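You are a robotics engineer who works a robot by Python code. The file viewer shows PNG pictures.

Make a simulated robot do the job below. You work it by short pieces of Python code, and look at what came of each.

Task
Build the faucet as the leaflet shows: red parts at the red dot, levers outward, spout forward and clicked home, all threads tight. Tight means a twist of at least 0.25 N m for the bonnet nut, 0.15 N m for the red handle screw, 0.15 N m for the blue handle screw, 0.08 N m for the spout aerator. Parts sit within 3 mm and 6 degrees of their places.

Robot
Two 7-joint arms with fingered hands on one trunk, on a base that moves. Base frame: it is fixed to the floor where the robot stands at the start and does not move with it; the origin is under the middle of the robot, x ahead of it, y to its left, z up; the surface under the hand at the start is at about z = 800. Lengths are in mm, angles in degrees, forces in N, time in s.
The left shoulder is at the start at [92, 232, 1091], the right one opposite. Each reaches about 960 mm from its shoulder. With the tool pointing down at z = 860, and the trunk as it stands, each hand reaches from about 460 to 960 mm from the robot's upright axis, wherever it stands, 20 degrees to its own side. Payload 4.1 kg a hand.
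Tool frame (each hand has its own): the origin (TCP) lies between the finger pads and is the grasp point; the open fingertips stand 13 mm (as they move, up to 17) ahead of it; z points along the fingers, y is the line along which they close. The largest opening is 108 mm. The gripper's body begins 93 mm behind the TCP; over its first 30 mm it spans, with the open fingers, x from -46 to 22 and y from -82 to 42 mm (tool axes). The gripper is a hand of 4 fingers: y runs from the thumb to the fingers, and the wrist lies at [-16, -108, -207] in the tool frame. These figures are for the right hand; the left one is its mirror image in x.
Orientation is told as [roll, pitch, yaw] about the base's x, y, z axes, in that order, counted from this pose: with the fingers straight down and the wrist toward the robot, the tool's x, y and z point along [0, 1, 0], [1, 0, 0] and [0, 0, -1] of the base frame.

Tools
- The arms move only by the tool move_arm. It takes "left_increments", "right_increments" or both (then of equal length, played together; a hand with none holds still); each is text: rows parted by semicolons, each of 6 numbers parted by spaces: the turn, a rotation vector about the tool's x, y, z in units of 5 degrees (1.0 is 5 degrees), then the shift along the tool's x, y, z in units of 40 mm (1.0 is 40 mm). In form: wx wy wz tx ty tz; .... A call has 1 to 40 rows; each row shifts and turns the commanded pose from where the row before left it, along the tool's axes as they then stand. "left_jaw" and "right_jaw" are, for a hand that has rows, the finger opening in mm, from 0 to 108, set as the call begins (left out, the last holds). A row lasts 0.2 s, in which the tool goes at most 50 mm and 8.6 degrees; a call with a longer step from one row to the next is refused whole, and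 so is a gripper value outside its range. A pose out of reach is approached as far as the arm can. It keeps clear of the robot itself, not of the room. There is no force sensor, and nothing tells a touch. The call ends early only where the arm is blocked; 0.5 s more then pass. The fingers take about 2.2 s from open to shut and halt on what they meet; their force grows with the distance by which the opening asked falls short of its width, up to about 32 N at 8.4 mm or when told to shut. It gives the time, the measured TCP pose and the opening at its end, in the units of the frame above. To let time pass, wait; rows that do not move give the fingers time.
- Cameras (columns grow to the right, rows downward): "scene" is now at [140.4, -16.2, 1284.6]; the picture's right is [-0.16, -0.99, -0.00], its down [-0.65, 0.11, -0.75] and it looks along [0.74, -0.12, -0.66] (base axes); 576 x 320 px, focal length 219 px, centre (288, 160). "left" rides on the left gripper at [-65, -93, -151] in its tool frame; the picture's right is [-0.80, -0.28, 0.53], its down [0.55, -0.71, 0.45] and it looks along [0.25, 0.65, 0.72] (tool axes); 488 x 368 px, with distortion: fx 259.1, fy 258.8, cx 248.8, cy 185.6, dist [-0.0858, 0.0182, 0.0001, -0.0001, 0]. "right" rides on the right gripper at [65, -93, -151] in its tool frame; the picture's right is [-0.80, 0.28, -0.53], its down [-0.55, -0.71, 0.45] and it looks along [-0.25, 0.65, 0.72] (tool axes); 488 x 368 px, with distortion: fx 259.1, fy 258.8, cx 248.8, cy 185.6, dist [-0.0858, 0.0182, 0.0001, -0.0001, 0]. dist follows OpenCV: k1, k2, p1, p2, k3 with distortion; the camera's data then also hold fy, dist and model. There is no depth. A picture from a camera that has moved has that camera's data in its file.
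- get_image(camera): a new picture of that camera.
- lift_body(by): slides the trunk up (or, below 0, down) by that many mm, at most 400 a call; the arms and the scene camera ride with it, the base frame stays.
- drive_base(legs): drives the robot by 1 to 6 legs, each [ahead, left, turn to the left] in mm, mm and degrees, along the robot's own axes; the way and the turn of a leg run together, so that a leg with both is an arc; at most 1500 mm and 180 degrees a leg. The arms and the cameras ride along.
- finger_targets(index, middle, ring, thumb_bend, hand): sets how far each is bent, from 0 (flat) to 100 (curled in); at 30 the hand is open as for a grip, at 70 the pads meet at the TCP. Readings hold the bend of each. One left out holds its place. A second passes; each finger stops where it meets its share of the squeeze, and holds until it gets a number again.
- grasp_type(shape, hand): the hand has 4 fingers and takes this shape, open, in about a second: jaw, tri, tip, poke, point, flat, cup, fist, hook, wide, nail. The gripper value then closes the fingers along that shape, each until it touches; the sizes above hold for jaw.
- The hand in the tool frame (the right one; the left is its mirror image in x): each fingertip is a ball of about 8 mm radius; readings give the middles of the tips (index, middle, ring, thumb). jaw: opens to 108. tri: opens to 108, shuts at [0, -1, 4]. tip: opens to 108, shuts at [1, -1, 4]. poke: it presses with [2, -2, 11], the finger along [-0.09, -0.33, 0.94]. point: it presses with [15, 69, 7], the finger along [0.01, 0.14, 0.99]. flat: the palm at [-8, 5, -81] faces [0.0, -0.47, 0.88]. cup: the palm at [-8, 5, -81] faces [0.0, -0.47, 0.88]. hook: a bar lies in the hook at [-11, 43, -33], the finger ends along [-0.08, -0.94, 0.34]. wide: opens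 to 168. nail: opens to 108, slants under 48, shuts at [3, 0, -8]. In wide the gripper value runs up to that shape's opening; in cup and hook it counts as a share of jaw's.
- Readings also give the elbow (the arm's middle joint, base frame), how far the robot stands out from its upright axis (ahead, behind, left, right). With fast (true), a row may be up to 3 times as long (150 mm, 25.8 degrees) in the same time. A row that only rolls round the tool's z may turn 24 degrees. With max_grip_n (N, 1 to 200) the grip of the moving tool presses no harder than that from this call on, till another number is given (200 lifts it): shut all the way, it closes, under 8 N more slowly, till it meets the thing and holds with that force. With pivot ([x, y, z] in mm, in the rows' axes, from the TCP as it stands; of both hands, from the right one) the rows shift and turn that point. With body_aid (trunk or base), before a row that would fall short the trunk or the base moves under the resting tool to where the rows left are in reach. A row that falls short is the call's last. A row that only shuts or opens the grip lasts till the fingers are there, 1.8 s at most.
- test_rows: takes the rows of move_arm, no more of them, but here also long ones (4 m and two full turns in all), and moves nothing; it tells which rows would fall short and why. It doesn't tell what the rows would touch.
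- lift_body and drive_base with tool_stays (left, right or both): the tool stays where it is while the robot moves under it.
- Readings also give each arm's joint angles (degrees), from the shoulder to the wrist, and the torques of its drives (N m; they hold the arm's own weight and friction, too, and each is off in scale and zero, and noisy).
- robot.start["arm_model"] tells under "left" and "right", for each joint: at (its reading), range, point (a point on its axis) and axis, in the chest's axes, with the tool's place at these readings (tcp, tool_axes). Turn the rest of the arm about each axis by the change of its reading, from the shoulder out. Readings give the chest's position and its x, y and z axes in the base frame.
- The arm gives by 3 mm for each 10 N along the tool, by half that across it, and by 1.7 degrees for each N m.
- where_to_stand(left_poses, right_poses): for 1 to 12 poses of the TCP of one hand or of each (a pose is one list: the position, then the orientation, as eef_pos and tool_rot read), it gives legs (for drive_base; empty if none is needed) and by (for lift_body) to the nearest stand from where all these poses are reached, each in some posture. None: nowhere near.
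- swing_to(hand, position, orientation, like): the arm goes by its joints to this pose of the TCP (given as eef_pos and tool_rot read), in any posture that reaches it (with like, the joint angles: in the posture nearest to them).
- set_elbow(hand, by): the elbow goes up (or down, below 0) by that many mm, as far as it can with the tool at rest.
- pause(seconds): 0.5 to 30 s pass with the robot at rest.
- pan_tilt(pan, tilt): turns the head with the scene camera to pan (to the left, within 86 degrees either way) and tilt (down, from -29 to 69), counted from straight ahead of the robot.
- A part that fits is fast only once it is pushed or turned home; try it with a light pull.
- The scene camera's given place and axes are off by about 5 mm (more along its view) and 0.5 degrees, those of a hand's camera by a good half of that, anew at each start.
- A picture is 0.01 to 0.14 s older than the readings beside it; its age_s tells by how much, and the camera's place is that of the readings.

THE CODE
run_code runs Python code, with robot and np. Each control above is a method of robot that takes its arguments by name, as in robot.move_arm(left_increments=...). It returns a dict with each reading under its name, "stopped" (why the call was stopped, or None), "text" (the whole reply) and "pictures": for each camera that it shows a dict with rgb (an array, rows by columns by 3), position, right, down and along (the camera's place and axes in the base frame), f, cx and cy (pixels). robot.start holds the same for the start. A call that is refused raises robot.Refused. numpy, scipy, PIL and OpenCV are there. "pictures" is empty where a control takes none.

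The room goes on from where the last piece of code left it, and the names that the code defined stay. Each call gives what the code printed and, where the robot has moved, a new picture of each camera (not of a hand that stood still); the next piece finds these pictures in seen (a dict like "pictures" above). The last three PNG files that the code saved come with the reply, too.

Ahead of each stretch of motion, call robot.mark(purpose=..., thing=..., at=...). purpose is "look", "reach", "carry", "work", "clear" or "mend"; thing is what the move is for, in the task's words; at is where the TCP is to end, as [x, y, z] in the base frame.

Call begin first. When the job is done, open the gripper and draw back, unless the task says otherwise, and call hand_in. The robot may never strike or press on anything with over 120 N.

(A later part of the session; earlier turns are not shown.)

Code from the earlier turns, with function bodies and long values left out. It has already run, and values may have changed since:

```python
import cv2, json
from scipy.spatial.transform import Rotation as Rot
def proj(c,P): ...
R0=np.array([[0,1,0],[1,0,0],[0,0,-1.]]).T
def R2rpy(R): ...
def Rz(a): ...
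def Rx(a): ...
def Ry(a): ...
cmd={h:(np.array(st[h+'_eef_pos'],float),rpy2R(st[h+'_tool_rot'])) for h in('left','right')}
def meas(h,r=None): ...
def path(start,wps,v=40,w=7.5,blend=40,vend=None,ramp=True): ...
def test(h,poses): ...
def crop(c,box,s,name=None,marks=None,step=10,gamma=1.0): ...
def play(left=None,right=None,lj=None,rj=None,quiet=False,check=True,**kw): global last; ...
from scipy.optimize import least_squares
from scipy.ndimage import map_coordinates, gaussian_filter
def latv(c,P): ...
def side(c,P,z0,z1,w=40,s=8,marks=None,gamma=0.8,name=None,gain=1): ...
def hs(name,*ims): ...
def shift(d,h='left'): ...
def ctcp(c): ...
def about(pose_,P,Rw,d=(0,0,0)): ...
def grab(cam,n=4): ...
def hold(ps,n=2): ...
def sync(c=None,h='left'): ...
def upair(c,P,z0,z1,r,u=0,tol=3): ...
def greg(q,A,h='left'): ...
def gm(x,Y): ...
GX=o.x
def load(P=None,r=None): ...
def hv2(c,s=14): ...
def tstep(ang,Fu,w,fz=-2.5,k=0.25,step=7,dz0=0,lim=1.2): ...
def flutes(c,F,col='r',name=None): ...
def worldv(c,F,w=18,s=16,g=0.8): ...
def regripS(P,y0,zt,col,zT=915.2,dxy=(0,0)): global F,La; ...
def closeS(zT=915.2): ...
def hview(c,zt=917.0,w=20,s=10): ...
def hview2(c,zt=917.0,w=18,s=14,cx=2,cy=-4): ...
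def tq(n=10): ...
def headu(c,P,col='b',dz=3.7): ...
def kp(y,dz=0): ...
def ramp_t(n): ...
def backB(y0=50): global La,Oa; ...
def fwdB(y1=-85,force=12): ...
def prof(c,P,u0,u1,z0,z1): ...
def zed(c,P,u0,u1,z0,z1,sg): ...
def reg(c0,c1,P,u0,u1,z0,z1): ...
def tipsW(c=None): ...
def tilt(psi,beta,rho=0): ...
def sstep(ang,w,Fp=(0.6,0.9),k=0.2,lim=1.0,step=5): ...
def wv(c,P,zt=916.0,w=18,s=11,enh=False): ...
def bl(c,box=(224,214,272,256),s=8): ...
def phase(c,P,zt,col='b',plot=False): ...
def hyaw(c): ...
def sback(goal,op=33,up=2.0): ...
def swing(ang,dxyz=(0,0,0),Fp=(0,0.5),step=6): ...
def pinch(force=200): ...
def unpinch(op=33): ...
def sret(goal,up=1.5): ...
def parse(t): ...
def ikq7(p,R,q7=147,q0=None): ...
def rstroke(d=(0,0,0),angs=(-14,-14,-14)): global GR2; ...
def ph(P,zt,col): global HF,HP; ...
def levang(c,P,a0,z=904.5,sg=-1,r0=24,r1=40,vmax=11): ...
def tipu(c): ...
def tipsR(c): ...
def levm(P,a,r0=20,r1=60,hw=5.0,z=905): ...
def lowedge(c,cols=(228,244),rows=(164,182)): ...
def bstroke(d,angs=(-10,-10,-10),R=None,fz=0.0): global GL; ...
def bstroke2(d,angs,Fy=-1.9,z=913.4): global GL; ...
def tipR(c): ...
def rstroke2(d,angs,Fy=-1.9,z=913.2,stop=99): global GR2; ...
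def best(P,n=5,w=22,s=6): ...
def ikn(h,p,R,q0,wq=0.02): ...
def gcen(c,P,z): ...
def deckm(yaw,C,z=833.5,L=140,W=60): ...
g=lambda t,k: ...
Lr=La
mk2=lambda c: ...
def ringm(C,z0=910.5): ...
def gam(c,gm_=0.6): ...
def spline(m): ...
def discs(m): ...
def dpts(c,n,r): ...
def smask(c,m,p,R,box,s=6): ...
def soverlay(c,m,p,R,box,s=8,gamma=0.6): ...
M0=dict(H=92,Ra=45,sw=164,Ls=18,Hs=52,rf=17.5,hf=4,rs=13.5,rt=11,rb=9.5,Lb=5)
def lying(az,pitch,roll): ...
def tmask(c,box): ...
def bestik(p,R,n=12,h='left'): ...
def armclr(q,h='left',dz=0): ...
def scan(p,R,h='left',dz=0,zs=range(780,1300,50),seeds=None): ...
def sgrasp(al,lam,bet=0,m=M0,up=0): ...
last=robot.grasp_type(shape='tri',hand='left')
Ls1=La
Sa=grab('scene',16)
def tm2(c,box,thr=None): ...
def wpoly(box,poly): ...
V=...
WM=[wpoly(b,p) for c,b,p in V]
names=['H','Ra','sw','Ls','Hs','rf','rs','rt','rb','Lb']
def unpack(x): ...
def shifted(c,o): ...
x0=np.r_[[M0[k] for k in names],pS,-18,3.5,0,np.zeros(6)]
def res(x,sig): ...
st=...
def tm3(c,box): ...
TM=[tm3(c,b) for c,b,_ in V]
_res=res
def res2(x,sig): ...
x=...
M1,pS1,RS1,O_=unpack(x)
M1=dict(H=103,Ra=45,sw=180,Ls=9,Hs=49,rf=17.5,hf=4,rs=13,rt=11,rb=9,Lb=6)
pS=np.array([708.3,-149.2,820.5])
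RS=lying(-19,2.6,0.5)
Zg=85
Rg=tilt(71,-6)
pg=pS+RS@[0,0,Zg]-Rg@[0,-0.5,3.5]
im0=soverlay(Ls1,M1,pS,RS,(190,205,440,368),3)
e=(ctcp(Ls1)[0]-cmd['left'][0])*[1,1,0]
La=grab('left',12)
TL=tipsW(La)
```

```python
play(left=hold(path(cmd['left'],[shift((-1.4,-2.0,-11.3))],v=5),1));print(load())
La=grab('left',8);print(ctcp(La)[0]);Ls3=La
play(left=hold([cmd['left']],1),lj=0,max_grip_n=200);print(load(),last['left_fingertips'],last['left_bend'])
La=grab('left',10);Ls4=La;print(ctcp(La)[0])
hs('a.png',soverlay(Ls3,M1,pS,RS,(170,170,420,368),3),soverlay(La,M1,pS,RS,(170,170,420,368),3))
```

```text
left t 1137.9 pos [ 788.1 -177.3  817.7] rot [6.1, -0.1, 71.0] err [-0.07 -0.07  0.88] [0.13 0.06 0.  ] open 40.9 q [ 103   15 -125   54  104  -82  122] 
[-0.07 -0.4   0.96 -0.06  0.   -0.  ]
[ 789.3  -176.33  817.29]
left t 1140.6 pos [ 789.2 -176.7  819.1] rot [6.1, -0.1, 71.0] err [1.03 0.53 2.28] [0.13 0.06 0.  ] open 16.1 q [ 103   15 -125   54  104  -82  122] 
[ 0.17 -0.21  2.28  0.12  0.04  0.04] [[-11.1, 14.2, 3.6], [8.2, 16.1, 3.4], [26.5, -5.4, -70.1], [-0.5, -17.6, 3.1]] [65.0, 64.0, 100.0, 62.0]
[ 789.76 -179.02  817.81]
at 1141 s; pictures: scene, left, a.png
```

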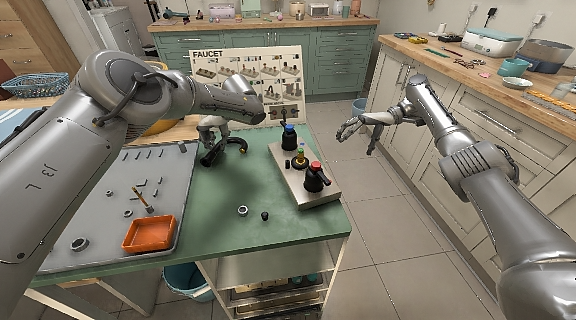

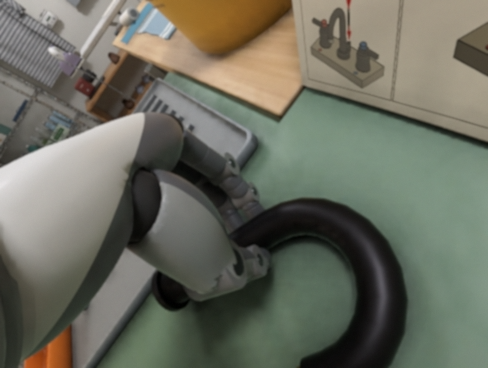

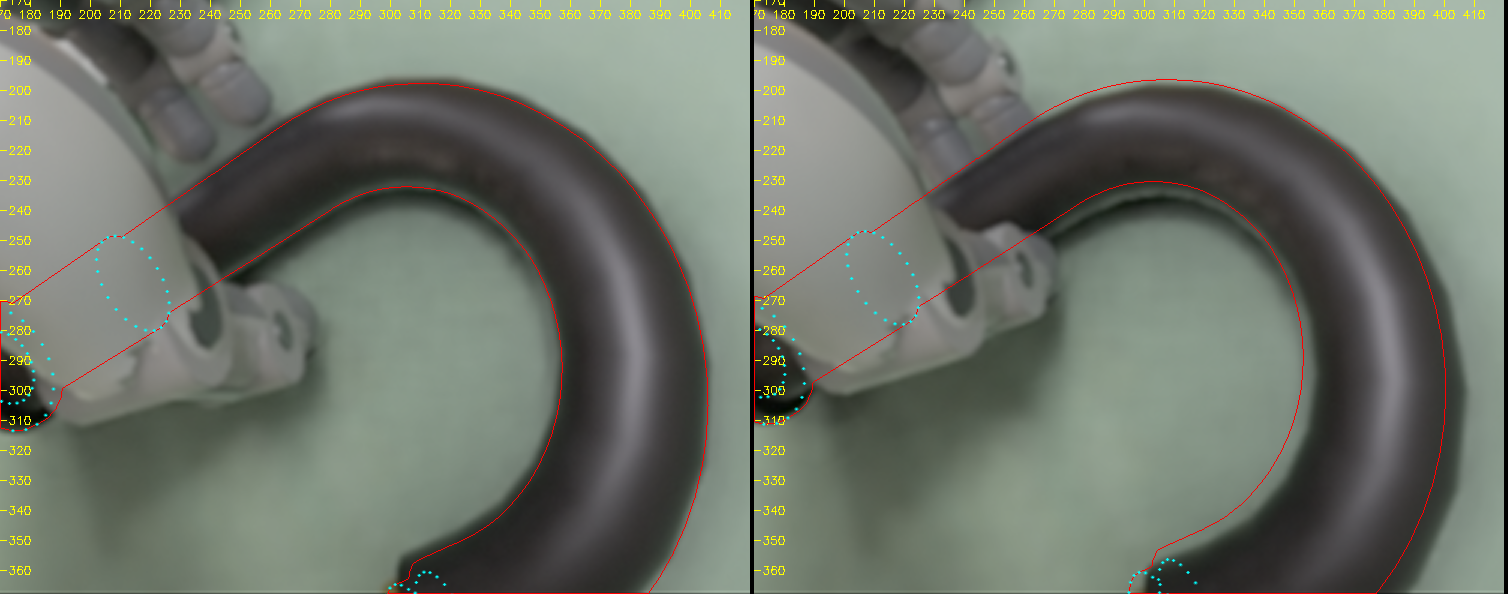

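```python
robot.mark(purpose='carry',thing='spout',at=[638.7,-440,950])
sync(La);play(left=hold(path(cmd['left'],[shift((-3,-3,55))],v=12),1));print(load(),last['left_fingertips'])
La=grab('left',10);Ls5=La
def relpose(c,p,R): t,Rt=ctcp(c);return Rt.T@(p-t),Rt.T@R
def abspose(c,rel): t,Rt=ctcp(c);return t+Rt@rel[0],Rt@rel[1]
rel0=relpose(Ls3,pS,RS);print(rel0)
hs('a.png',soverlay(Ls4,M1,*abspose(Ls4,rel0),(140,170,420,368),3),soverlay(La,M1,*abspose(La,rel0),(140,170,420,368),3))
```

```text
left t 1142.7 pos [ 785.7 -179.9  875.4] rot [6.2, 0.1, 70.7] err [-0.78  0.96  1.94] [-0.03  0.22 -0.3 ] open 14.8 q [ 109   17 -124   57  106  -84  120] 
[-0.41 -0.7   4.57 -0.14  0.01  0.05] [[-9.6, 14.3, 4.0], [8.5, 14.9, 3.9], [26.5, -5.4, -70.1], [0.8, -18.2, 2.1]]
(array([85.27, -0.61,  5.94]), array([[ 0.  , -0.06, -1.  ],
       [-1.  ,  0.01, -0.  ],
       [ 0.01,  1.  , -0.06]]))
at 1143 s; pictures: scene, left, a.png
```

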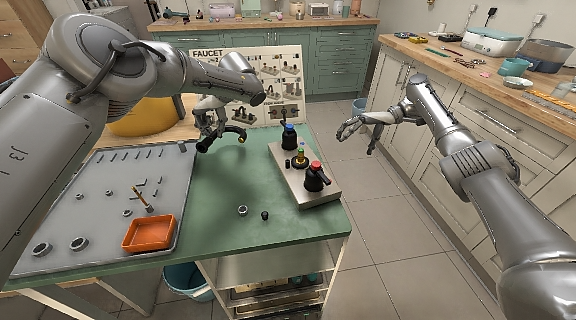

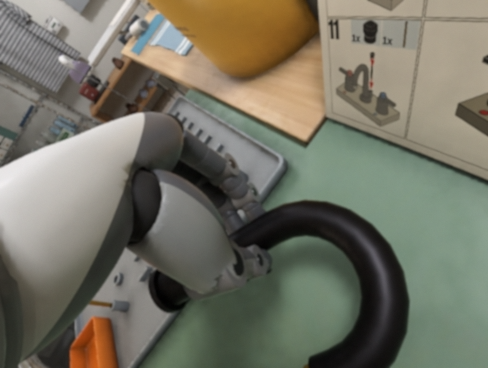

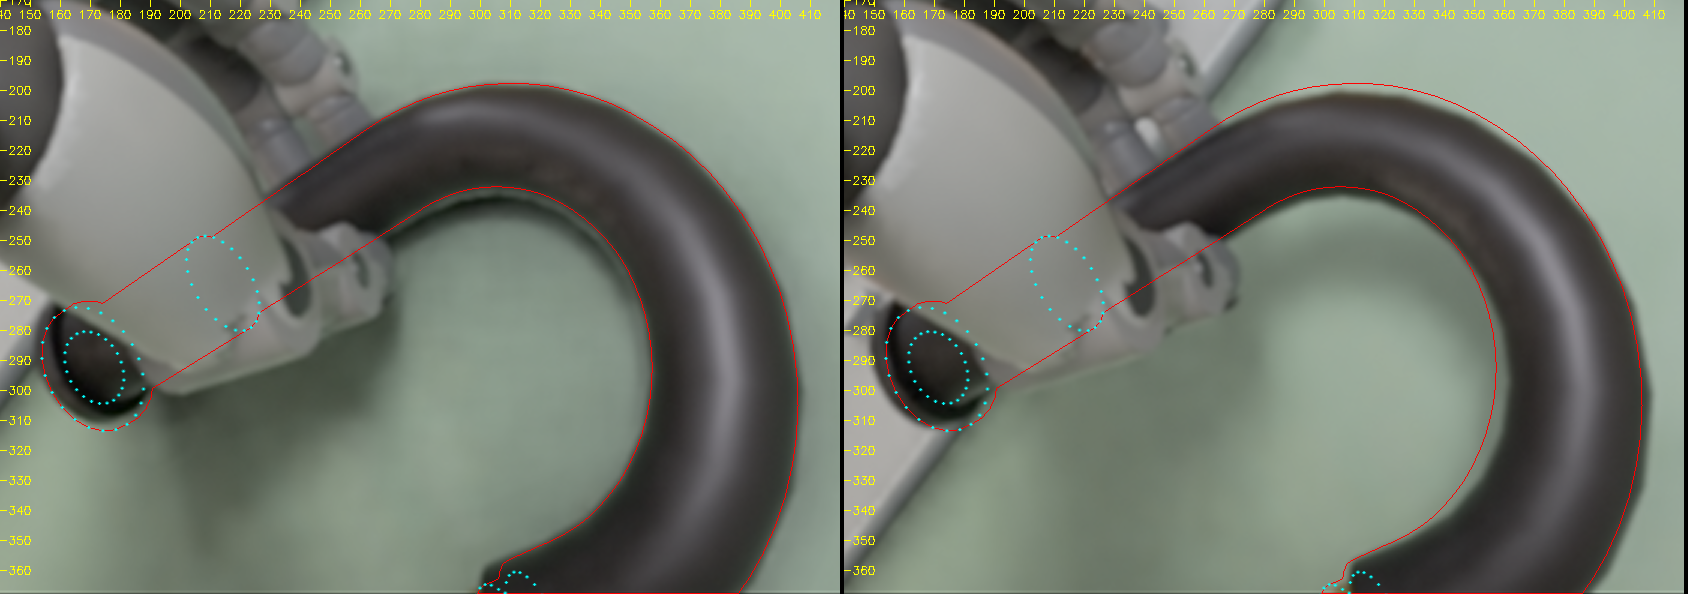

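```python
def handfor(p,R,rel): Rt=R@rel[1].T;return (np.array(p,float)-Rt@rel[0],Rt)
CP=np.array([638.7,-440.0]);PC=np.array([*CP,0.])
hv=handfor([*CP,912],Rz(185),rel0);print(hv[0],R2rpy(hv[1]))
mid=(np.array([715,-270,985.]),tilt(40,42))
full=path(cmd['left'],[mid,(hv[0]+[3,15,6],hv[1]),hv],v=28,w=6.5,blend=35);test('left',full);print(len(full))
for ps in full[::3]:
    p_,R_=ps[0]+ps[1]@rel0[0],ps[1]@rel0[1];print(ps[0].round(),'flange',p_.round(),'outlet',(p_+R_@[90,0,88]).round())
k=len(full)*2//3
play(left=full[:k]);print(last['left_elbow'])
```

```text
[ 639.36 -439.28  997.47] [-86.46   0.07   4.39]
every row is in reach
left fingertips at the last pose, as now bent (base frame): [[652.0, -441.0, 1008.0], [653.0, -438.0, 989.0], [628.0, -365.0, 975.0], [620.0, -441.0, 997.0]]
20
[ 784. -184.  878.] flange [ 703. -155.  878.] outlet [ 755. -270.  877.]
[ 762. -212.  912.] flange [ 689. -172.  891.] outlet [ 720. -292.  916.]
[ 737. -242.  950.] flange [ 680. -197.  906.] outlet [ 681. -313.  954.]
[ 713. -276.  984.] flange [ 675. -232.  921.] outlet [ 644. -335.  986.]
[ 688. -328.  992.] flange [ 665. -295.  916.] outlet [ 608. -371.  999.]
[ 663. -381.  998.] flange [ 654. -366.  915.] outlet [ 575. -406. 1005.]
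[ 641. -431. 1001.] flange [ 640. -431.  915.] outlet [ 551. -439. 1003.]
left t 1146.0 pos [ 686.5 -326.3  992.7] rot [-58.9, 3.2, 26.4] err [-1.12  1.85  0.74] [-0.15 -0.22 -0.28] open 15.1 q [ 87  53 -90 120  19 -57 167] 
[423.1, 119.6, 1136.0]
at 1146 s; pictures: scene, left
```

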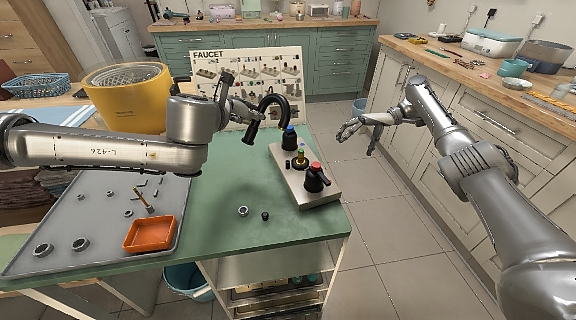

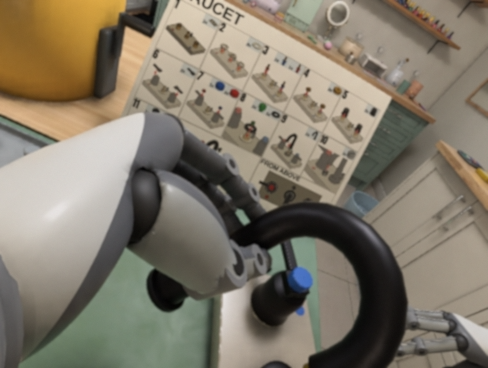

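```python
q=np.array(last['left_joint angles'])
fin=handfor([*CP,862],Rz(185),rel0)
for ps in full[k:]+[(hv[0]-[0,0,25],hv[1]),fin]:
    q,el,wr,e=ikq7(*ps,q7=168,q0=q);print(ps[0].round(),q,el,e,round(armclr(q)))
for az in(185,170,155,140):
    f=handfor([*CP,880],Rz(az),rel0);print('az',az)
    for r_ in scan(*f,zs=range(870,1250,70)): print('     ',r_)
```

```text
[ 679. -346.  994.] [ 82.  51. -86. 119.  14. -53. 168.] [ 426.  121. 1102.] 0.0 146
[ 671. -364.  996.] [ 76.  49. -81. 117.   8. -49. 168.] [ 426.  121. 1065.] 0.0 122
[ 663. -381.  998.] [ 71.  47. -77. 115.   2. -44. 168.] [ 424.  117. 1027.] 0.0 101
[ 654. -399. 1000.] [ 65.  43. -72. 113.  -4. -39. 168.] [420. 108. 989.] 0.0 78
[ 646. -417. 1003.] [ 60.  39. -68. 110. -10. -33. 168.] [414.  94. 950.] 0.0 61
[ 641. -431. 1001.] [ 58.  36. -66. 108. -13. -30. 168.] [412.  81. 931.] 0.0 52
[ 639. -439.  997.] [ 58.  35. -66. 107. -13. -31. 168.] [414.  73. 927.] 0.0 48
[ 639. -439.  972.] [ 55.  34. -66. 105. -17. -29. 168.] [404.  70. 906.] 0.0 29
[ 639. -439.  947.] [ 52.  32. -65. 103. -20. -27. 168.] [393.  67. 885.] 0.0 9
az 185
      (870, 17, 1, [50, 30, -60, 106, -10, -29, 155])
      (870, 15, 1, [48, 29, -39, 102, -149, 29, -68])
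      (1010, 18, 64, [71, 40, -86, 101, -38, -32, -153])
      (1080, 37, 92, [83, 41, -101, 100, -44, -37, -135])
      (1150, 30, 94, [96, 39, -117, 100, -46, -45, -119])
      (1220, 11, 94, [110, 31, -135, 100, -44, -56, -102])
      (1220, 9, 94, [108, 34, -115, 113, 155, 55, 50])
az 170
      (870, 38, -1, [49, 30, -52, 105, 35, -19, 111])
      (870, 40, -4, [49, 28, -44, 86, -86, 19, -131])
      (1080, 56, 76, [82, 42, -91, 87, -97, -17, -84])
      (1080, 13, 74, [81, 43, -81, 105, 151, 16, 26])
      (1150, 35, 94, [96, 40, -112, 87, -84, -32, -84])
      (1150, 31, 94, [94, 42, -102, 108, 133, 31, 53])
      (1220, 11, 94, [110, 31, -136, 87, -71, -50, -78])
      (1220, 24, 94, [109, 34, -123, 108, 128, 47, 71])
az 155
      (870, 46, -8, [50, 25, -37, 97, 92, -35, 55])
      (870, 9, -11, [51, 23, -42, 75, -57, 36, -163])
      (940, 46, 9, [59, 34, -52, 97, 108, -20, 49])
      (1010, 47, 36, [71, 39, -82, 94, 41, 14, 125])
      (1010, 19, 36, [70, 39, -64, 93, 145, -14, 22])
      (1080, 46, 70, [83, 41, -95, 98, 73, 21, 101])
      (1150, 34, 94, [96, 38, -112, 98, 88, 35, 96])
      (1150, 39, 94, [96, 36, -108, 75, -122, -37, -47])
      (1220, 11, 94, [111, 28, -136, 97, 102, 56, 98])
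az 140
      (870, 36, -15, [53, 14, -22, 80, 105, -61, 35])
      (940, 33, 5, [62, 26, -42, 78, 130, -47, 24])
      (1010, 18, 40, [74, 33, -85, 71, 13, 42, 153])
      (1010, 6, 40, [72, 32, -60, 73, 157, -42, 7])
      (1080, 37, 82, [86, 34, -104, 77, 41, 44, 135])
      (1150, 21, 94, [99, 30, -125, 80, 66, 55, 122])
      (1150, 31, 94, [99, 28, -115, 59, -131, -57, -32])
at 1146 s; pictures: none, as the robot has not moved
```

```python
for az in(180,177,174):
    for z in(912,865):
        for q7 in(168,155):
            q,el,wr,e=ikq7(*handfor([*CP,z],Rz(az),rel0),q7=q7,q0=[60,36,-68,106,-5,-30,165]);print(az,z,q,el,round(armclr(q)))
AZ=177
hv=handfor([*CP,912],Rz(AZ),rel0)
full=path(cmd['left'],[(hv[0]+[3,15,6],hv[1]),hv],v=22,w=6,blend=35);test('left',full)
play(left=hold(full,1));print(last['left_elbow'],load(),last['left_fingertips'])
La=grab('left',12);Oa=grab('right',12);Sa=grab('scene',16)
ps=abspose(La,rel0);print(ps[0],R2rpy(ps[1]@R0))
hs('a.png',soverlay(La,M1,*ps,(110,170,420,368),3),soverlay(Oa,M1,*ps,(110,0,280,140),4),soverlay(Sa,M1,*ps,(270,100,330,180),7))
```

```text
180 912 [ 59.  36. -66. 105. -12. -23. 168.] [415.  79. 935.] 49
180 912 [ 55.  34. -61. 106.  -3. -25. 155.] [406.  70. 909.] 35
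180 865 [ 53.  33. -65. 101. -18. -19. 168.] [397.  72. 895.] 14
180 865 [ 50.  31. -61. 103.  -9. -21. 155.] [387.  64. 874.] 2
177 912 [ 59.  37. -67. 103. -11. -18. 168.] [416.  81. 940.] 44
177 912 [ 56.  35. -62. 105.  -2. -20. 155.] [409.  75. 918.] 42
177 865 [ 54.  34. -65.  99. -18. -15. 168.] [399.  74. 899.] 21
177 865 [ 51.  32. -62. 101.  -7. -16. 155.] [391.  68. 883.] 5
174 912 [ 60.  37. -67. 101. -11. -13. 168.] [417.  82. 944.] 42
174 912 [ 58.  36. -63. 103.  -0. -15. 155.] [412.  78. 928.] 40
174 865 [ 54.  34. -65.  97. -17. -10. 168.] [401.  75. 904.] 19
174 865 [ 52.  33. -63. 100.  -6. -12. 155.] [396.  71. 892.] 10
every row is in reach
left fingertips at the last pose, as now bent (base frame): [[651.0, -443.0, 1008.0], [653.0, -442.0, 987.0], [638.0, -365.0, 975.0], [620.0, -439.0, 998.0]]
left t 1148.7 pos [ 635.6 -435.9  999.3] rot [-86.7, 0.1, -3.8] err [-3.85  3.48  1.83] [-0.23  0.05 -0.19] open 15.5 q [ 54  34 -59 108   4 -22 146] 
[400.0, 72.4, 905.0] [ 0.81  0.41  3.29  0.1   0.16 -0.42] [[-7.8, 14.2, 4.1], [11.2, 15.4, 4.1], [26.5, -5.4, -70.1], [0.0, -18.0, 3.1]]
[ 636.81 -437.12  913.58] [  0.17   0.14 176.71]
at 1149 s; pictures: scene, left
```

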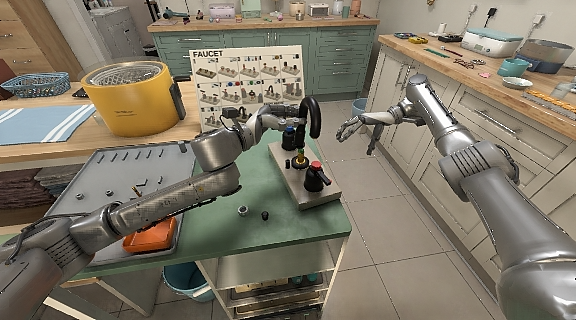

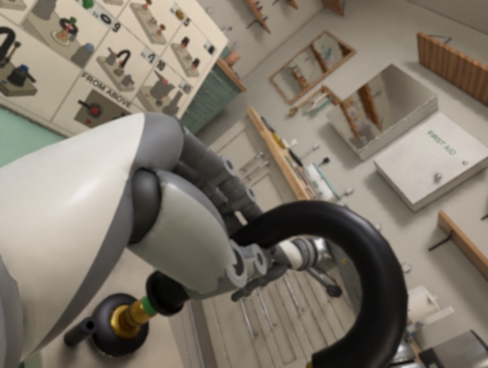

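```python
i1=soverlay(La,M1,*ps,(80,170,420,368),3);i2=soverlay(Oa,M1,*ps,(110,0,250,140),4);i3=soverlay(Sa,M1,*ps,(280,90,330,180),6)
print(i1.shape,i2.shape,i3.shape);hs('b.png',i1,i2);hs('c.png',i3,side(La,PC,850,960,35,6,None,0.6),side(Oa,PC,850,990,35,6,None,0.6),side(Sa,PC,850,990,35,6,None,0.6))
```

```text
(594, 1020, 3) (560, 560, 3) (540, 300, 3)
at 1149 s; pictures: b.png, c.png
```

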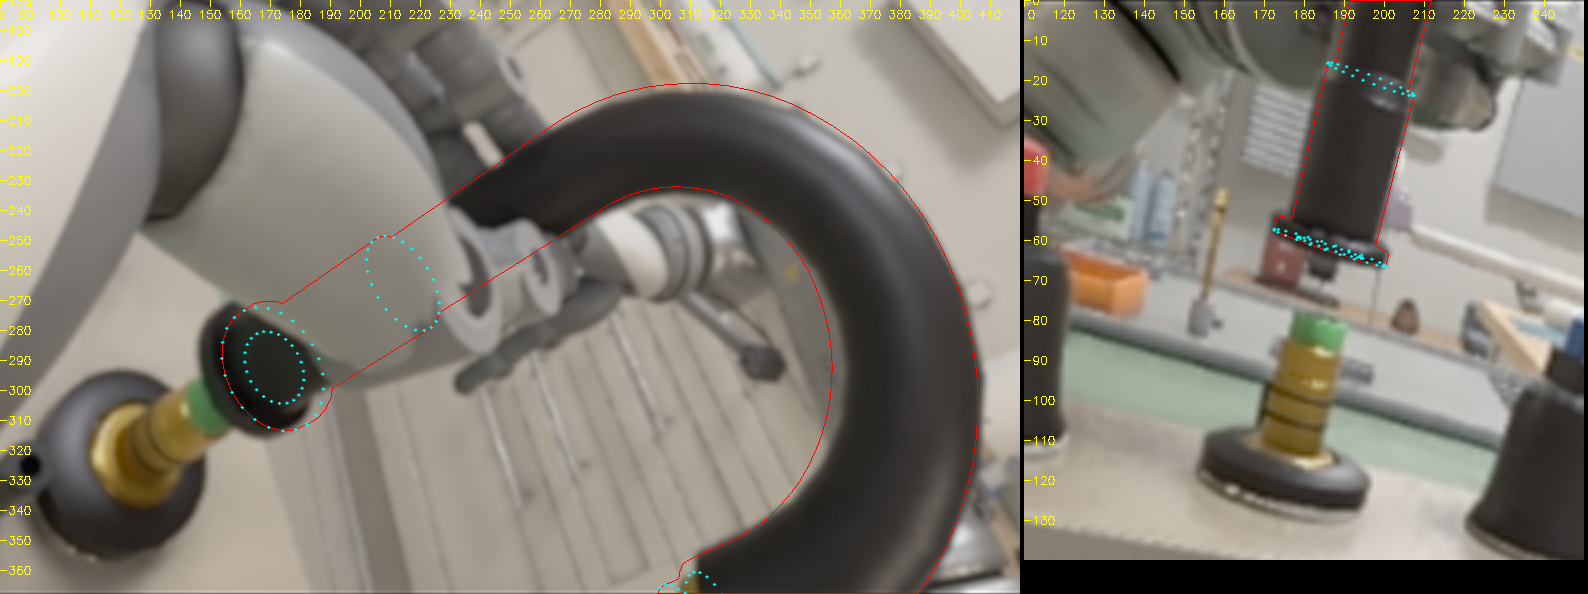

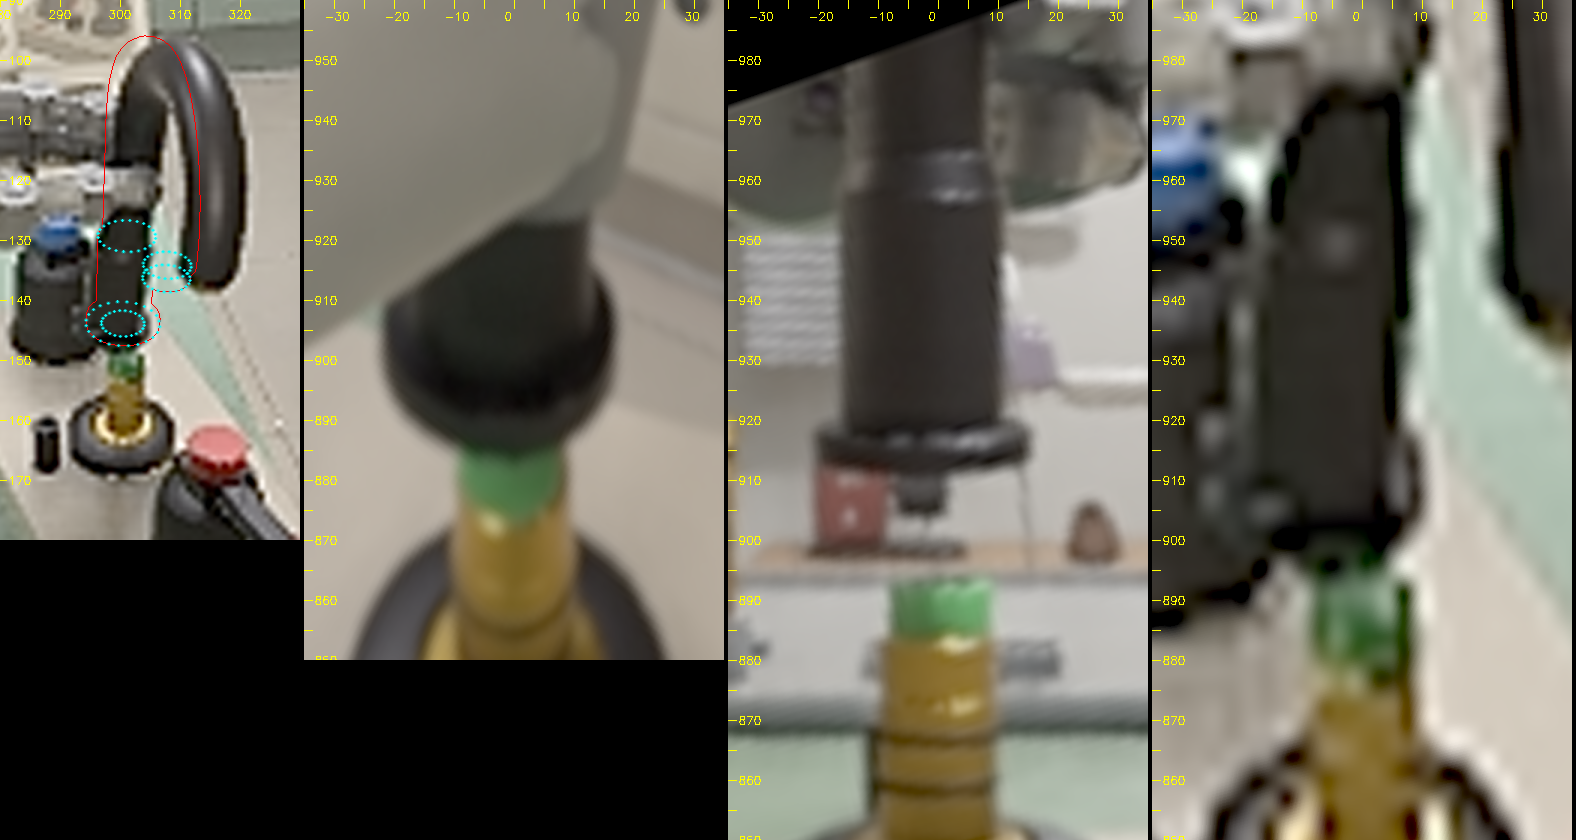

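```python
from scipy.ndimage import map_coordinates
def silpts(c,m,p,R,parts='tsf'):
    """silhouette points (spout frame) with outward directions"""
    cp=R.T@(c['position']-p);C,t=spline(m);T=np.gradient(C,axis=0);T/=np.linalg.norm(T,axis=1,keepdims=True);P=[];N=[]
    L=[(a,b,m['rt']) for a,b in zip(C[3:],T[3:])] if 't' in parts else []
    if 's' in parts: L+=[(np.array([0,0,z]),np.array([0,0,1.]),m['rs']) for z in np.arange(10,m['Hs']-4,3)]
    if 'f' in parts: L+=[(np.array([0,0,z]),np.array([0,0,1.]),m['rf']) for z in (1.5,2,2.5,3)]
    for a,b,r in L:
        v=cp-a;v=v-b*(v@b);D=np.linalg.norm(v);v/=D;e=np.cross(b,v);k=r/D
        for sg in(-1,1): n=k*v+sg*np.sqrt(1-k*k)*e;P.append(a+r*n);N.append(n)
    return np.array(P),np.array(N)
def edges(c,Pw,Nw,rng,ok=None,thr=25):
    u=proj(c,Pw);n=proj(c,Pw+Nw)-u;n/=np.linalg.norm(n,axis=1,keepdims=True);ts=np.arange(-rng,rng+.01,0.2)
    U=u[:,None]+ts[None,:,None]*n[:,None]-0.5;G=np.asarray(c['rgb'],np.float32).mean(2);H,W=G.shape
    g=map_coordinates(G,[U[...,1],U[...,0]],order=3,mode='nearest');d=np.gradient(gaussian_filter(g,(0,2)),axis=1)*5;i=d.argmax(1)
    w=np.where((abs(ts[None]-ts[i][:,None])<1.6)&(d>0.3*d.max(1,keepdims=True)),d,0);t=(w*ts).sum(1)/np.maximum(w.sum(1),1e-6)
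    good=(d.max(1)>thr*0.4)&(i>1)&(i<len(ts)-2)&(u[:,0]>3)&(u[:,0]<W-3)&(u[:,1]>3)&(u[:,1]<H-3)&(g[:,:8].mean(1)<85)
    if ok is not None: good&=ok(u)
    return u+t[:,None]*n,n,good
def inpoly(poly): return lambda u:np.array([cv2.pointPolygonTest(np.array(poly,np.float32),(float(a),float(b)),False)>0 for a,b in u])
HANDL=[(0,150),(150,105),(200,120),(275,205),(262,215),(232,236),(280,240),(278,275),(200,308),(186,300),(158,268),(128,250),(0,368)]
notL=lambda u:~inpoly(HANDL)(u)
def postoff(c):
    e=latv(c,PC)[0];return upair(c,PC,869,880,9.5,0,3.5)[2]*e
def fitsp(cs,p,R,m=None,rngs=(7,4,2.5,2),dr=True):
    m=m or M1
    for rng in rngs:
        obs=[]
        for c,ok,wt,off in cs:
            P,N=silpts(c,m,p+off,R);sc=np.linalg.norm(c['position']-p)/c['f']
            q,n,g=edges(c,p+off+P@R.T,N@R.T,max(1.6,rng*min(1,0.8/sc)),ok);obs.append((c,P[g],N[g],q[g],n[g],wt,off))
        def f(x):
            Rn=Rot.from_rotvec(x[3:6]/100).as_matrix()@R;pn=p+R@[0,0,85]+x[:3]-Rn@[0,0,85]
            return np.concatenate([((proj(c,pn+off+(P+N*x[6+i])@Rn.T)-q)*n).sum(1)*wt for i,(c,P,N,q,n,wt,off) in enumerate(obs)]+[x[:6]*0.02,x[6:]*1.0])
        o=least_squares(f,np.zeros(6+len(obs)),loss='soft_l1',f_scale=0.4);x=o.x;Rn=Rot.from_rotvec(x[3:6]/100).as_matrix()@R;p=p+R@[0,0,85]+x[:3]-Rn@[0,0,85];R=Rn
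    print('n',[len(a[1]) for a in obs],'rms',np.sqrt((o.fun**2).mean()).round(2),'dr',x[6:].round(1),'flange',p.round(1),'lean x,y',np.degrees(R[:2,2]).round(1),'az',np.degrees(np.arctan2(R[1,0],R[0,0])).round(1));return p,R
M1.update(rf=18,hf=5,Hs=46,rs=13.2)
offs=[postoff(c) for c in(La,Oa,Sa)];print(offs)
R_=Rx(4.7)@Rz(5)@ps[1];p_=ps[0]+ps[1]@[0,0,85]-R_@[0,0,85]
pa,Ra_=fitsp([(La,notL,1,offs[0])],p_,R_)
pb,Rb_=fitsp([(La,notL,1,offs[0]),(Oa,None,1,offs[1]),(Sa,lambda u:u[:,0]>302,1,offs[2])],pa,Ra_)
hs('b.png',soverlay(La,M1,pb+offs[0],Rb_,(80,170,420,368),3),soverlay(Oa,M1,pb+offs[1],Rb_,(150,0,230,140),4),soverlay(Sa,M1,pb+offs[2],Rb_,(280,90,330,180),6))
```

```text
[array([ 0.04,  0.02, -0.  ]), array([-0.35, -0.01, -0.  ]), array([-0.05, -0.19,  0.  ])]
n [83] rms 0.14 dr [0.3] flange [ 636.  -430.1  913.7] lean x,y [ 0.5 -5.7] az -175.7
n [82, 32, 100] rms 0.3 dr [0.3 0.4 0.3] flange [ 636.3 -431.2  913.7] lean x,y [ 0.3 -5.1] az -175.2
at 1149 s; pictures: b.png
```

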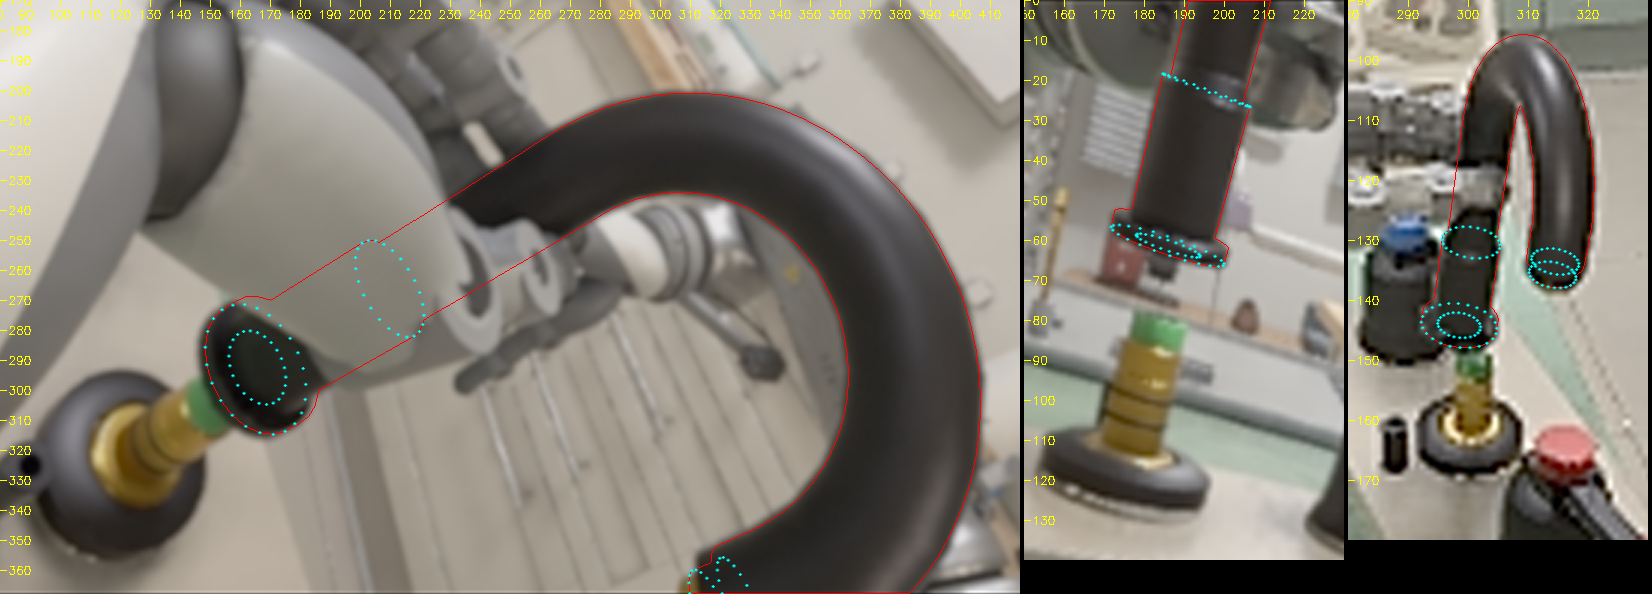

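```python
def alignv(n): 
    a=np.cross(n,[0,0,1.]);s=np.linalg.norm(a);return Rot.from_rotvec(a/max(s,1e-9)*np.arcsin(s)).as_matrix()
rel1=relpose(La,pb,Rb_);pm0=meas('left')[0];c0=cmd['left']
last=robot.set_elbow(hand='left',by=32);print(last['left_elbow'],last['left_joint angles'],last['left_eef_pos'],pm0)
dflange=np.r_[CP,899]-pb
g=about(c0,c0[0]+(pb-ctcp(La)[0]),alignv(Rb_[:,2]),dflange)
play(left=hold(path(c0,[g],v=6),1));print(last['left_elbow'])
def spmeas(rel,show=True,sc=True):
    global La,Oa,Sa,pb,Rb_,offs
    La=grab('left',12);Oa=grab('right',12);Sa=grab('scene',16)
    p,R=abspose(La,rel);zz=min(880,p[2]-14)
    offs=[upair(c,PC,zz-9,zz,9.5,0,3.0)[2]*latv(c,PC)[0] for c in(La,Oa,Sa)];print('post',[o[:2].round(1) for o in offs])
    pb,Rb_=fitsp([(La,notL,1,offs[0]),(Oa,None,1,offs[1]),(Sa,lambda u:u[:,0]>302,1,offs[2])],p,R)
    print('to post',(CP-pb[:2]).round(1))
    if show: hs('c.png',side(La,PC,840,930,30,7,None,0.6),side(Oa,PC,840,930,30,7,None,0.6),side(Sa,PC,840,930,30,7,None,0.6))
spmeas(rel1)
```

```text
[411.4, 83.9, 934.1] [58.2, 37.1, -65.0, 105.1, -8.5, -19.0, 164.3] [635.9, -435.9, 999.4] [ 635.6 -435.9  999.3]
left t 1151.4 pos [ 638.3 -436.   987. ] rot [-91.5, -0.9, -3.8] err [-3.07  4.61  4.06] [ 0.01 -0.31 -0.21] open 14.5 q [ 50  31 -57 103  -6 -16 154] 
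[386.2, 61.0, 875.7]
post [array([-0.7, -0.4]), array([1.6, 0. ]), array([-0.3, -1.2])]
n [72, 7, 90] rms 0.32 dr [ 0.3  0.3 -0.1] flange [ 642.2 -439.6  902.3] lean x,y [-3.2  1.7] az -176.9
to post [-3.5 -0.4]
at 1151 s; pictures: scene, left, c.png
```

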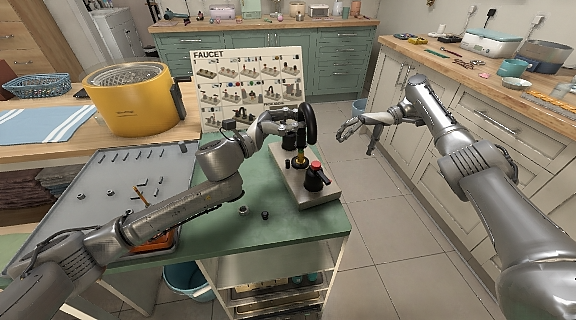

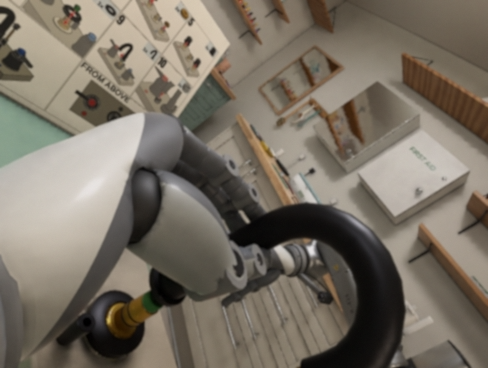

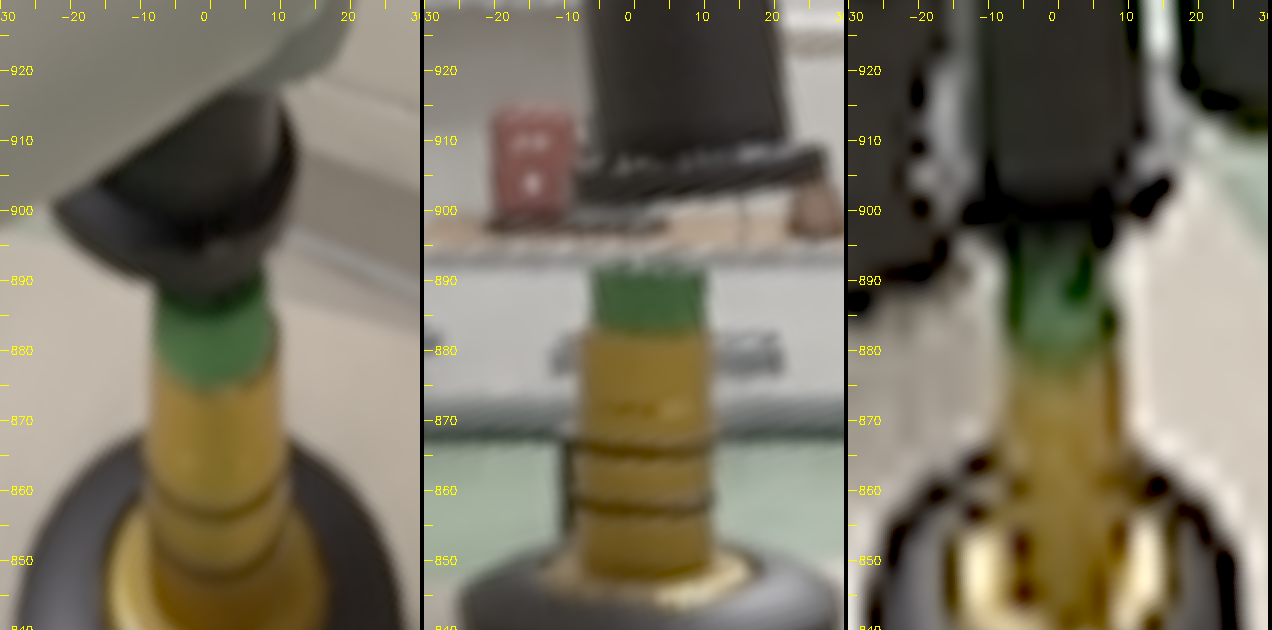

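```python
print(load(),last['left_fingertips'],last['left_bend'],last['left_joint torques'],armclr(np.array(last['left_joint angles'])))
T=np.array(last['left_joint torques'])-gm(GX,greg(last['left_joint angles'],np.array(last['chest axes']).T));print(T.round(2))
R_=Ry(-3)@Rb_;p_=pb+Rb_@[0,0,85]-R_@[0,0,85]
pb,Rb_=fitsp([(La,notL,1,offs[0]),(Oa,None,1,offs[1]),(Sa,lambda u:u[:,0]>302,1,offs[2])],p_,R_)
hs('b.png',soverlay(La,M1,pb+offs[0],Rb_,(80,170,420,368),3),soverlay(Oa,M1,pb+offs[1],Rb_,(150,0,230,140),4),soverlay(Sa,M1,pb+offs[2],Rb_,(280,90,330,180),6))
hs('c.png',crop(Sa,(60,130,260,290),4.5,step=0),crop(Oa,(60,0,200,110),6,step=0,gamma=0.7))
```

```text
[-7.43 -4.58 -9.1  -1.1   0.12  1.09] [[-10.0, 14.1, 4.6], [7.9, 16.1, 4.8], [26.5, -5.4, -70.1], [-0.2, -18.2, 1.8]] [65.0, 64.0, 100.0, 61.0] [13.2, -4.08, 7.21, 5.07, -0.74, 0.67, -0.04] 4.478487844999506
[-14.3   -7.99  -2.65  -0.72   0.33   0.39   0.19]
n [75, 30, 94] rms 0.33 dr [ 0.3  0.4 -0.1] flange [ 646.1 -439.7  904.5] lean x,y [-5.6  1.7] az -176.8
at 1151 s; pictures: b.png, c.png
```

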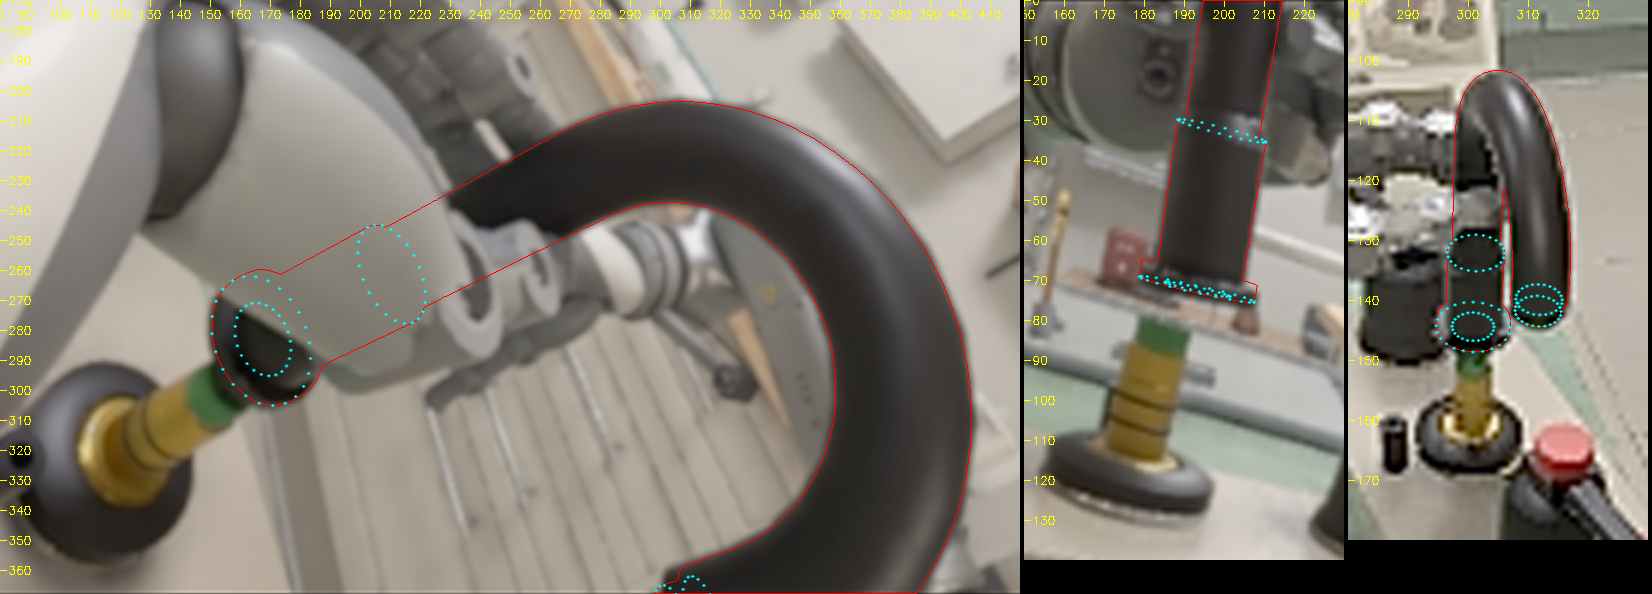

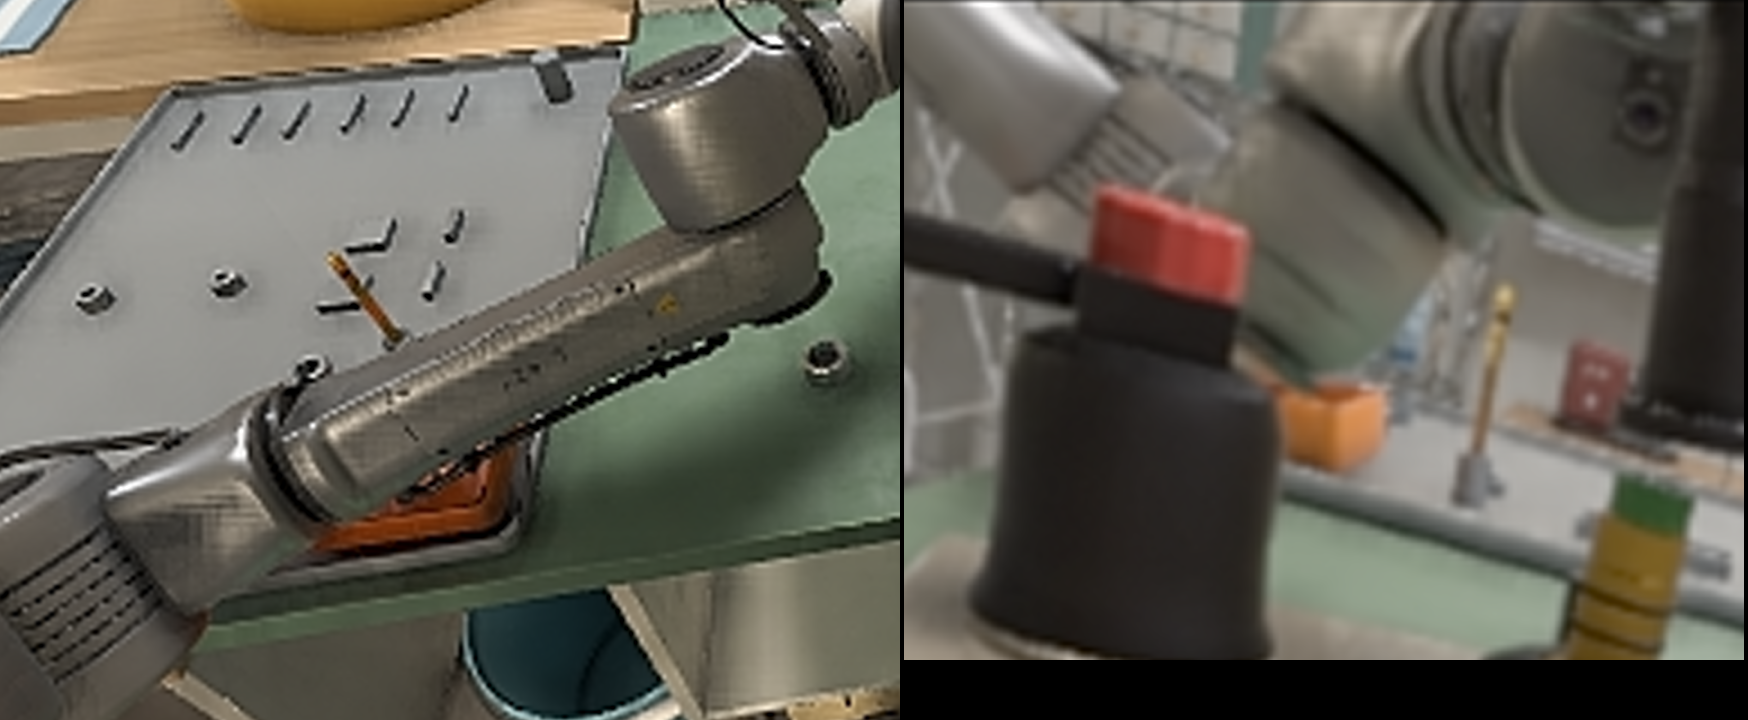

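```python
c0=cmd['left']
for dz in(0,100,160,220):
    for dzt in(0,-40):
        for q7 in(146,160):
            q,el,wr,e=ikq7(c0[0]+[0,0,dzt-dz],c0[1],q7=q7,q0=last['left_joint angles']);print(dz,dzt,q,el+[0,0,dz],round(armclr(q,dz=dz)))
po,Ro=meas('right')
for dz in(0,100,160): print(dz,ikn('right',po-[0,0,dz],Ro,last['right_joint angles']))
print(last['right_joint angles'],robot.start['arm_model']['right']['range'])
```

```text
0 0 [ 48.  28. -55. 102.  -0. -17. 146.] [382.  50. 861.] -7
0 0 [ 51.  31. -59. 100. -11. -14. 160.] [390.  59. 878.] 7
0 -40 [ 44.  26. -55.  99.  -5. -12. 146.] [365.  44. 836.] -26
0 -40 [ 46.  28. -57.  96. -16. -10. 160.] [372.  50. 848.] -21
100 0 [ 39.  23. -54.  92. -11.  -5. 146.] [337.  30. 902.] 35
100 0 [ 39.  23. -54.  90. -24.  -3. 160.] [341.  32. 906.] 35
100 -40 [ 35.  20. -53.  87. -16.  -0. 146.] [318.  16. 881.] 8
100 -40 [ 35.  19. -51.  84. -30.   3. 160.] [318.  14. 880.] 8
160 0 [ 33.  18. -51.  84. -18.   3. 146.] [309.   8. 931.] 53
160 0 [ 33.  17. -49.  81. -34.   6. 160.] [306.   2. 928.] 54
160 -40 [ 30.  14. -48.  77. -24.   9. 146.] [289. -12. 914.] 30
160 -40 [ 28.  12. -42.  74. -42.  14. 160.] [280. -27. 906.] 27
220 0 [ 28.  12. -46.  73. -27.  13. 146.] [280. -25. 966.] 72
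220 0 [ 26.   8. -38.  70. -47.  19. 160.] [267. -46. 956.] 75
220 -40 [ 26.   7. -40.  65. -35.  21. 146.] [261. -56. 953.] 56
220 -40 [ 22.  -2. -21.  60. -65.  32. 160.] [ 239. -104.  944.] 49
0 (array([  60.47,   43.29,  -16.84,   34.75,  110.16, -100.67,  -66.26]), array([ 404., -736.,  988.]), np.float64(0.0))
100 (array([  59.57,   35.13,   -2.23,   20.78,   90.38, -100.97,  -80.11]), array([ 417., -699.,  963.]), np.float64(14.1))
160 (array([ 55.74,  33.37,  -3.04,  20.78,  90.22, -96.77, -84.2 ]), array([ 408., -695.,  936.]), np.float64(30.3))
[58.8, 44.1, -16.6, 38.8, 111.2, -99.8, -64.2] [[-66.0, 170.0], [-23.0, 147.0], [-147.0, 147.0], [2.0, 144.0], [-164.0, 164.0], [-115.0, 115.0], [-172.0, 172.0]]
at 1151 s; pictures: none, as the robot has not moved
```

```python
q=np.array(last['left_joint angles']);W=np.r_[CP,900]
for a in(0,-10,-20,-25,-30,-35,-40):
    ps=about(c0,W,Rz(a),(0,0,45));q,el,wr,e=ikq7(*ps,q7=148,q0=q);print(a,q,el,round(armclr(q)))
Rc=alignv(Rb_[:,2])
for a in(-25,-35):
    for dzt in(0,-38):
        ps=about(c0,W,Rz(a)@Rc,(0,0,dzt));print(a,dzt,R2rpy(ps[1]).round(1))
        for r_ in scan(*ps,zs=range(950,1200,70),seeds=[[80,38,-95,95,70,20,100],[80,38,-95,85,-100,-20,-80]]): print('     ',r_)
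```

```text
0 [ 53.  31. -55. 105.   3. -20. 148.] [401.  57. 894.] 21
-10 [ 59.  35. -62. 100.  11.  -5. 148.] [417.  72. 937.] 34
-20 [ 67.  38. -71.  92.  18.  12. 148.] [433.  71. 985.] 42
-25 [ 71.  38. -76.  88.  21.  20. 148.] [ 442.   64. 1008.] 51
-30 [ 76.  37. -82.  84.  24.  29. 148.] [ 450.   53. 1031.] 68
-35 [ 80.  36. -88.  78.  28.  38. 148.] [ 458.   37. 1052.] 80
-40 [ 84.  34. -95.  73.  31.  48. 148.] [ 465.   15. 1071.] 94
-25 0 [-90.1   5.1 -28.5]
      (950, 46, 15, [62, 32, -49, 92, 118, -26, 47])
      (1020, 27, 48, [74, 37, -84, 87, 29, 21, 144])
      (1020, 12, 48, [72, 37, -63, 87, 151, -21, 23])
      (1090, 48, 86, [86, 39, -98, 92, 62, 26, 121])
      (1160, 30, 107, [98, 36, -116, 93, 82, 39, 112])
      (1160, 37, 107, [99, 34, -110, 71, -125, -41, -34])
-25 -38 [-90.1   5.1 -28.5]
      (950, 8, 5, [64, 32, -73, 78, 0, 25, 163])
      (950, 34, 4, [62, 32, -54, 88, 129, -25, 35])
      (1020, 40, 35, [75, 36, -89, 87, 42, 23, 131])
      (1090, 41, 69, [87, 36, -105, 90, 69, 31, 114])
      (1090, 15, 69, [86, 35, -92, 72, -148, -32, -25])
      (1160, 21, 69, [100, 31, -125, 91, 88, 47, 109])
      (1160, 22, 69, [101, 28, -125, 66, -110, -51, -42])
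-35 0 [-90.1   5.1 -38.5]
      (950, 34, 15, [64, 27, -44, 79, 130, -44, 33])
      (1020, 13, 52, [76, 33, -86, 73, 15, 39, 159])
      (1020, 6, 51, [74, 32, -61, 74, 158, -39, 15])
      (1090, 32, 94, [88, 34, -104, 78, 44, 42, 140])
      (1160, 21, 107, [101, 30, -125, 81, 69, 53, 127])
      (1160, 30, 107, [101, 27, -116, 59, -129, -56, -26])
-35 -38 [-90.1   5.1 -38.5]
      (950, 26, 6, [64, 27, -49, 75, 138, -43, 24])
      (1020, 23, 41, [77, 32, -93, 72, 26, 40, 149])
      (1090, 34, 69, [89, 31, -112, 77, 54, 46, 132])
      (1090, 8, 69, [88, 30, -94, 61, -155, -47, -17])
      (1160, 9, 69, [103, 23, -137, 79, 80, 63, 122])
      (1160, 4, 69, [105, 17, -142, 54, -103, -70, -33])
at 1151 s; pictures: none, as the robot has not moved
```

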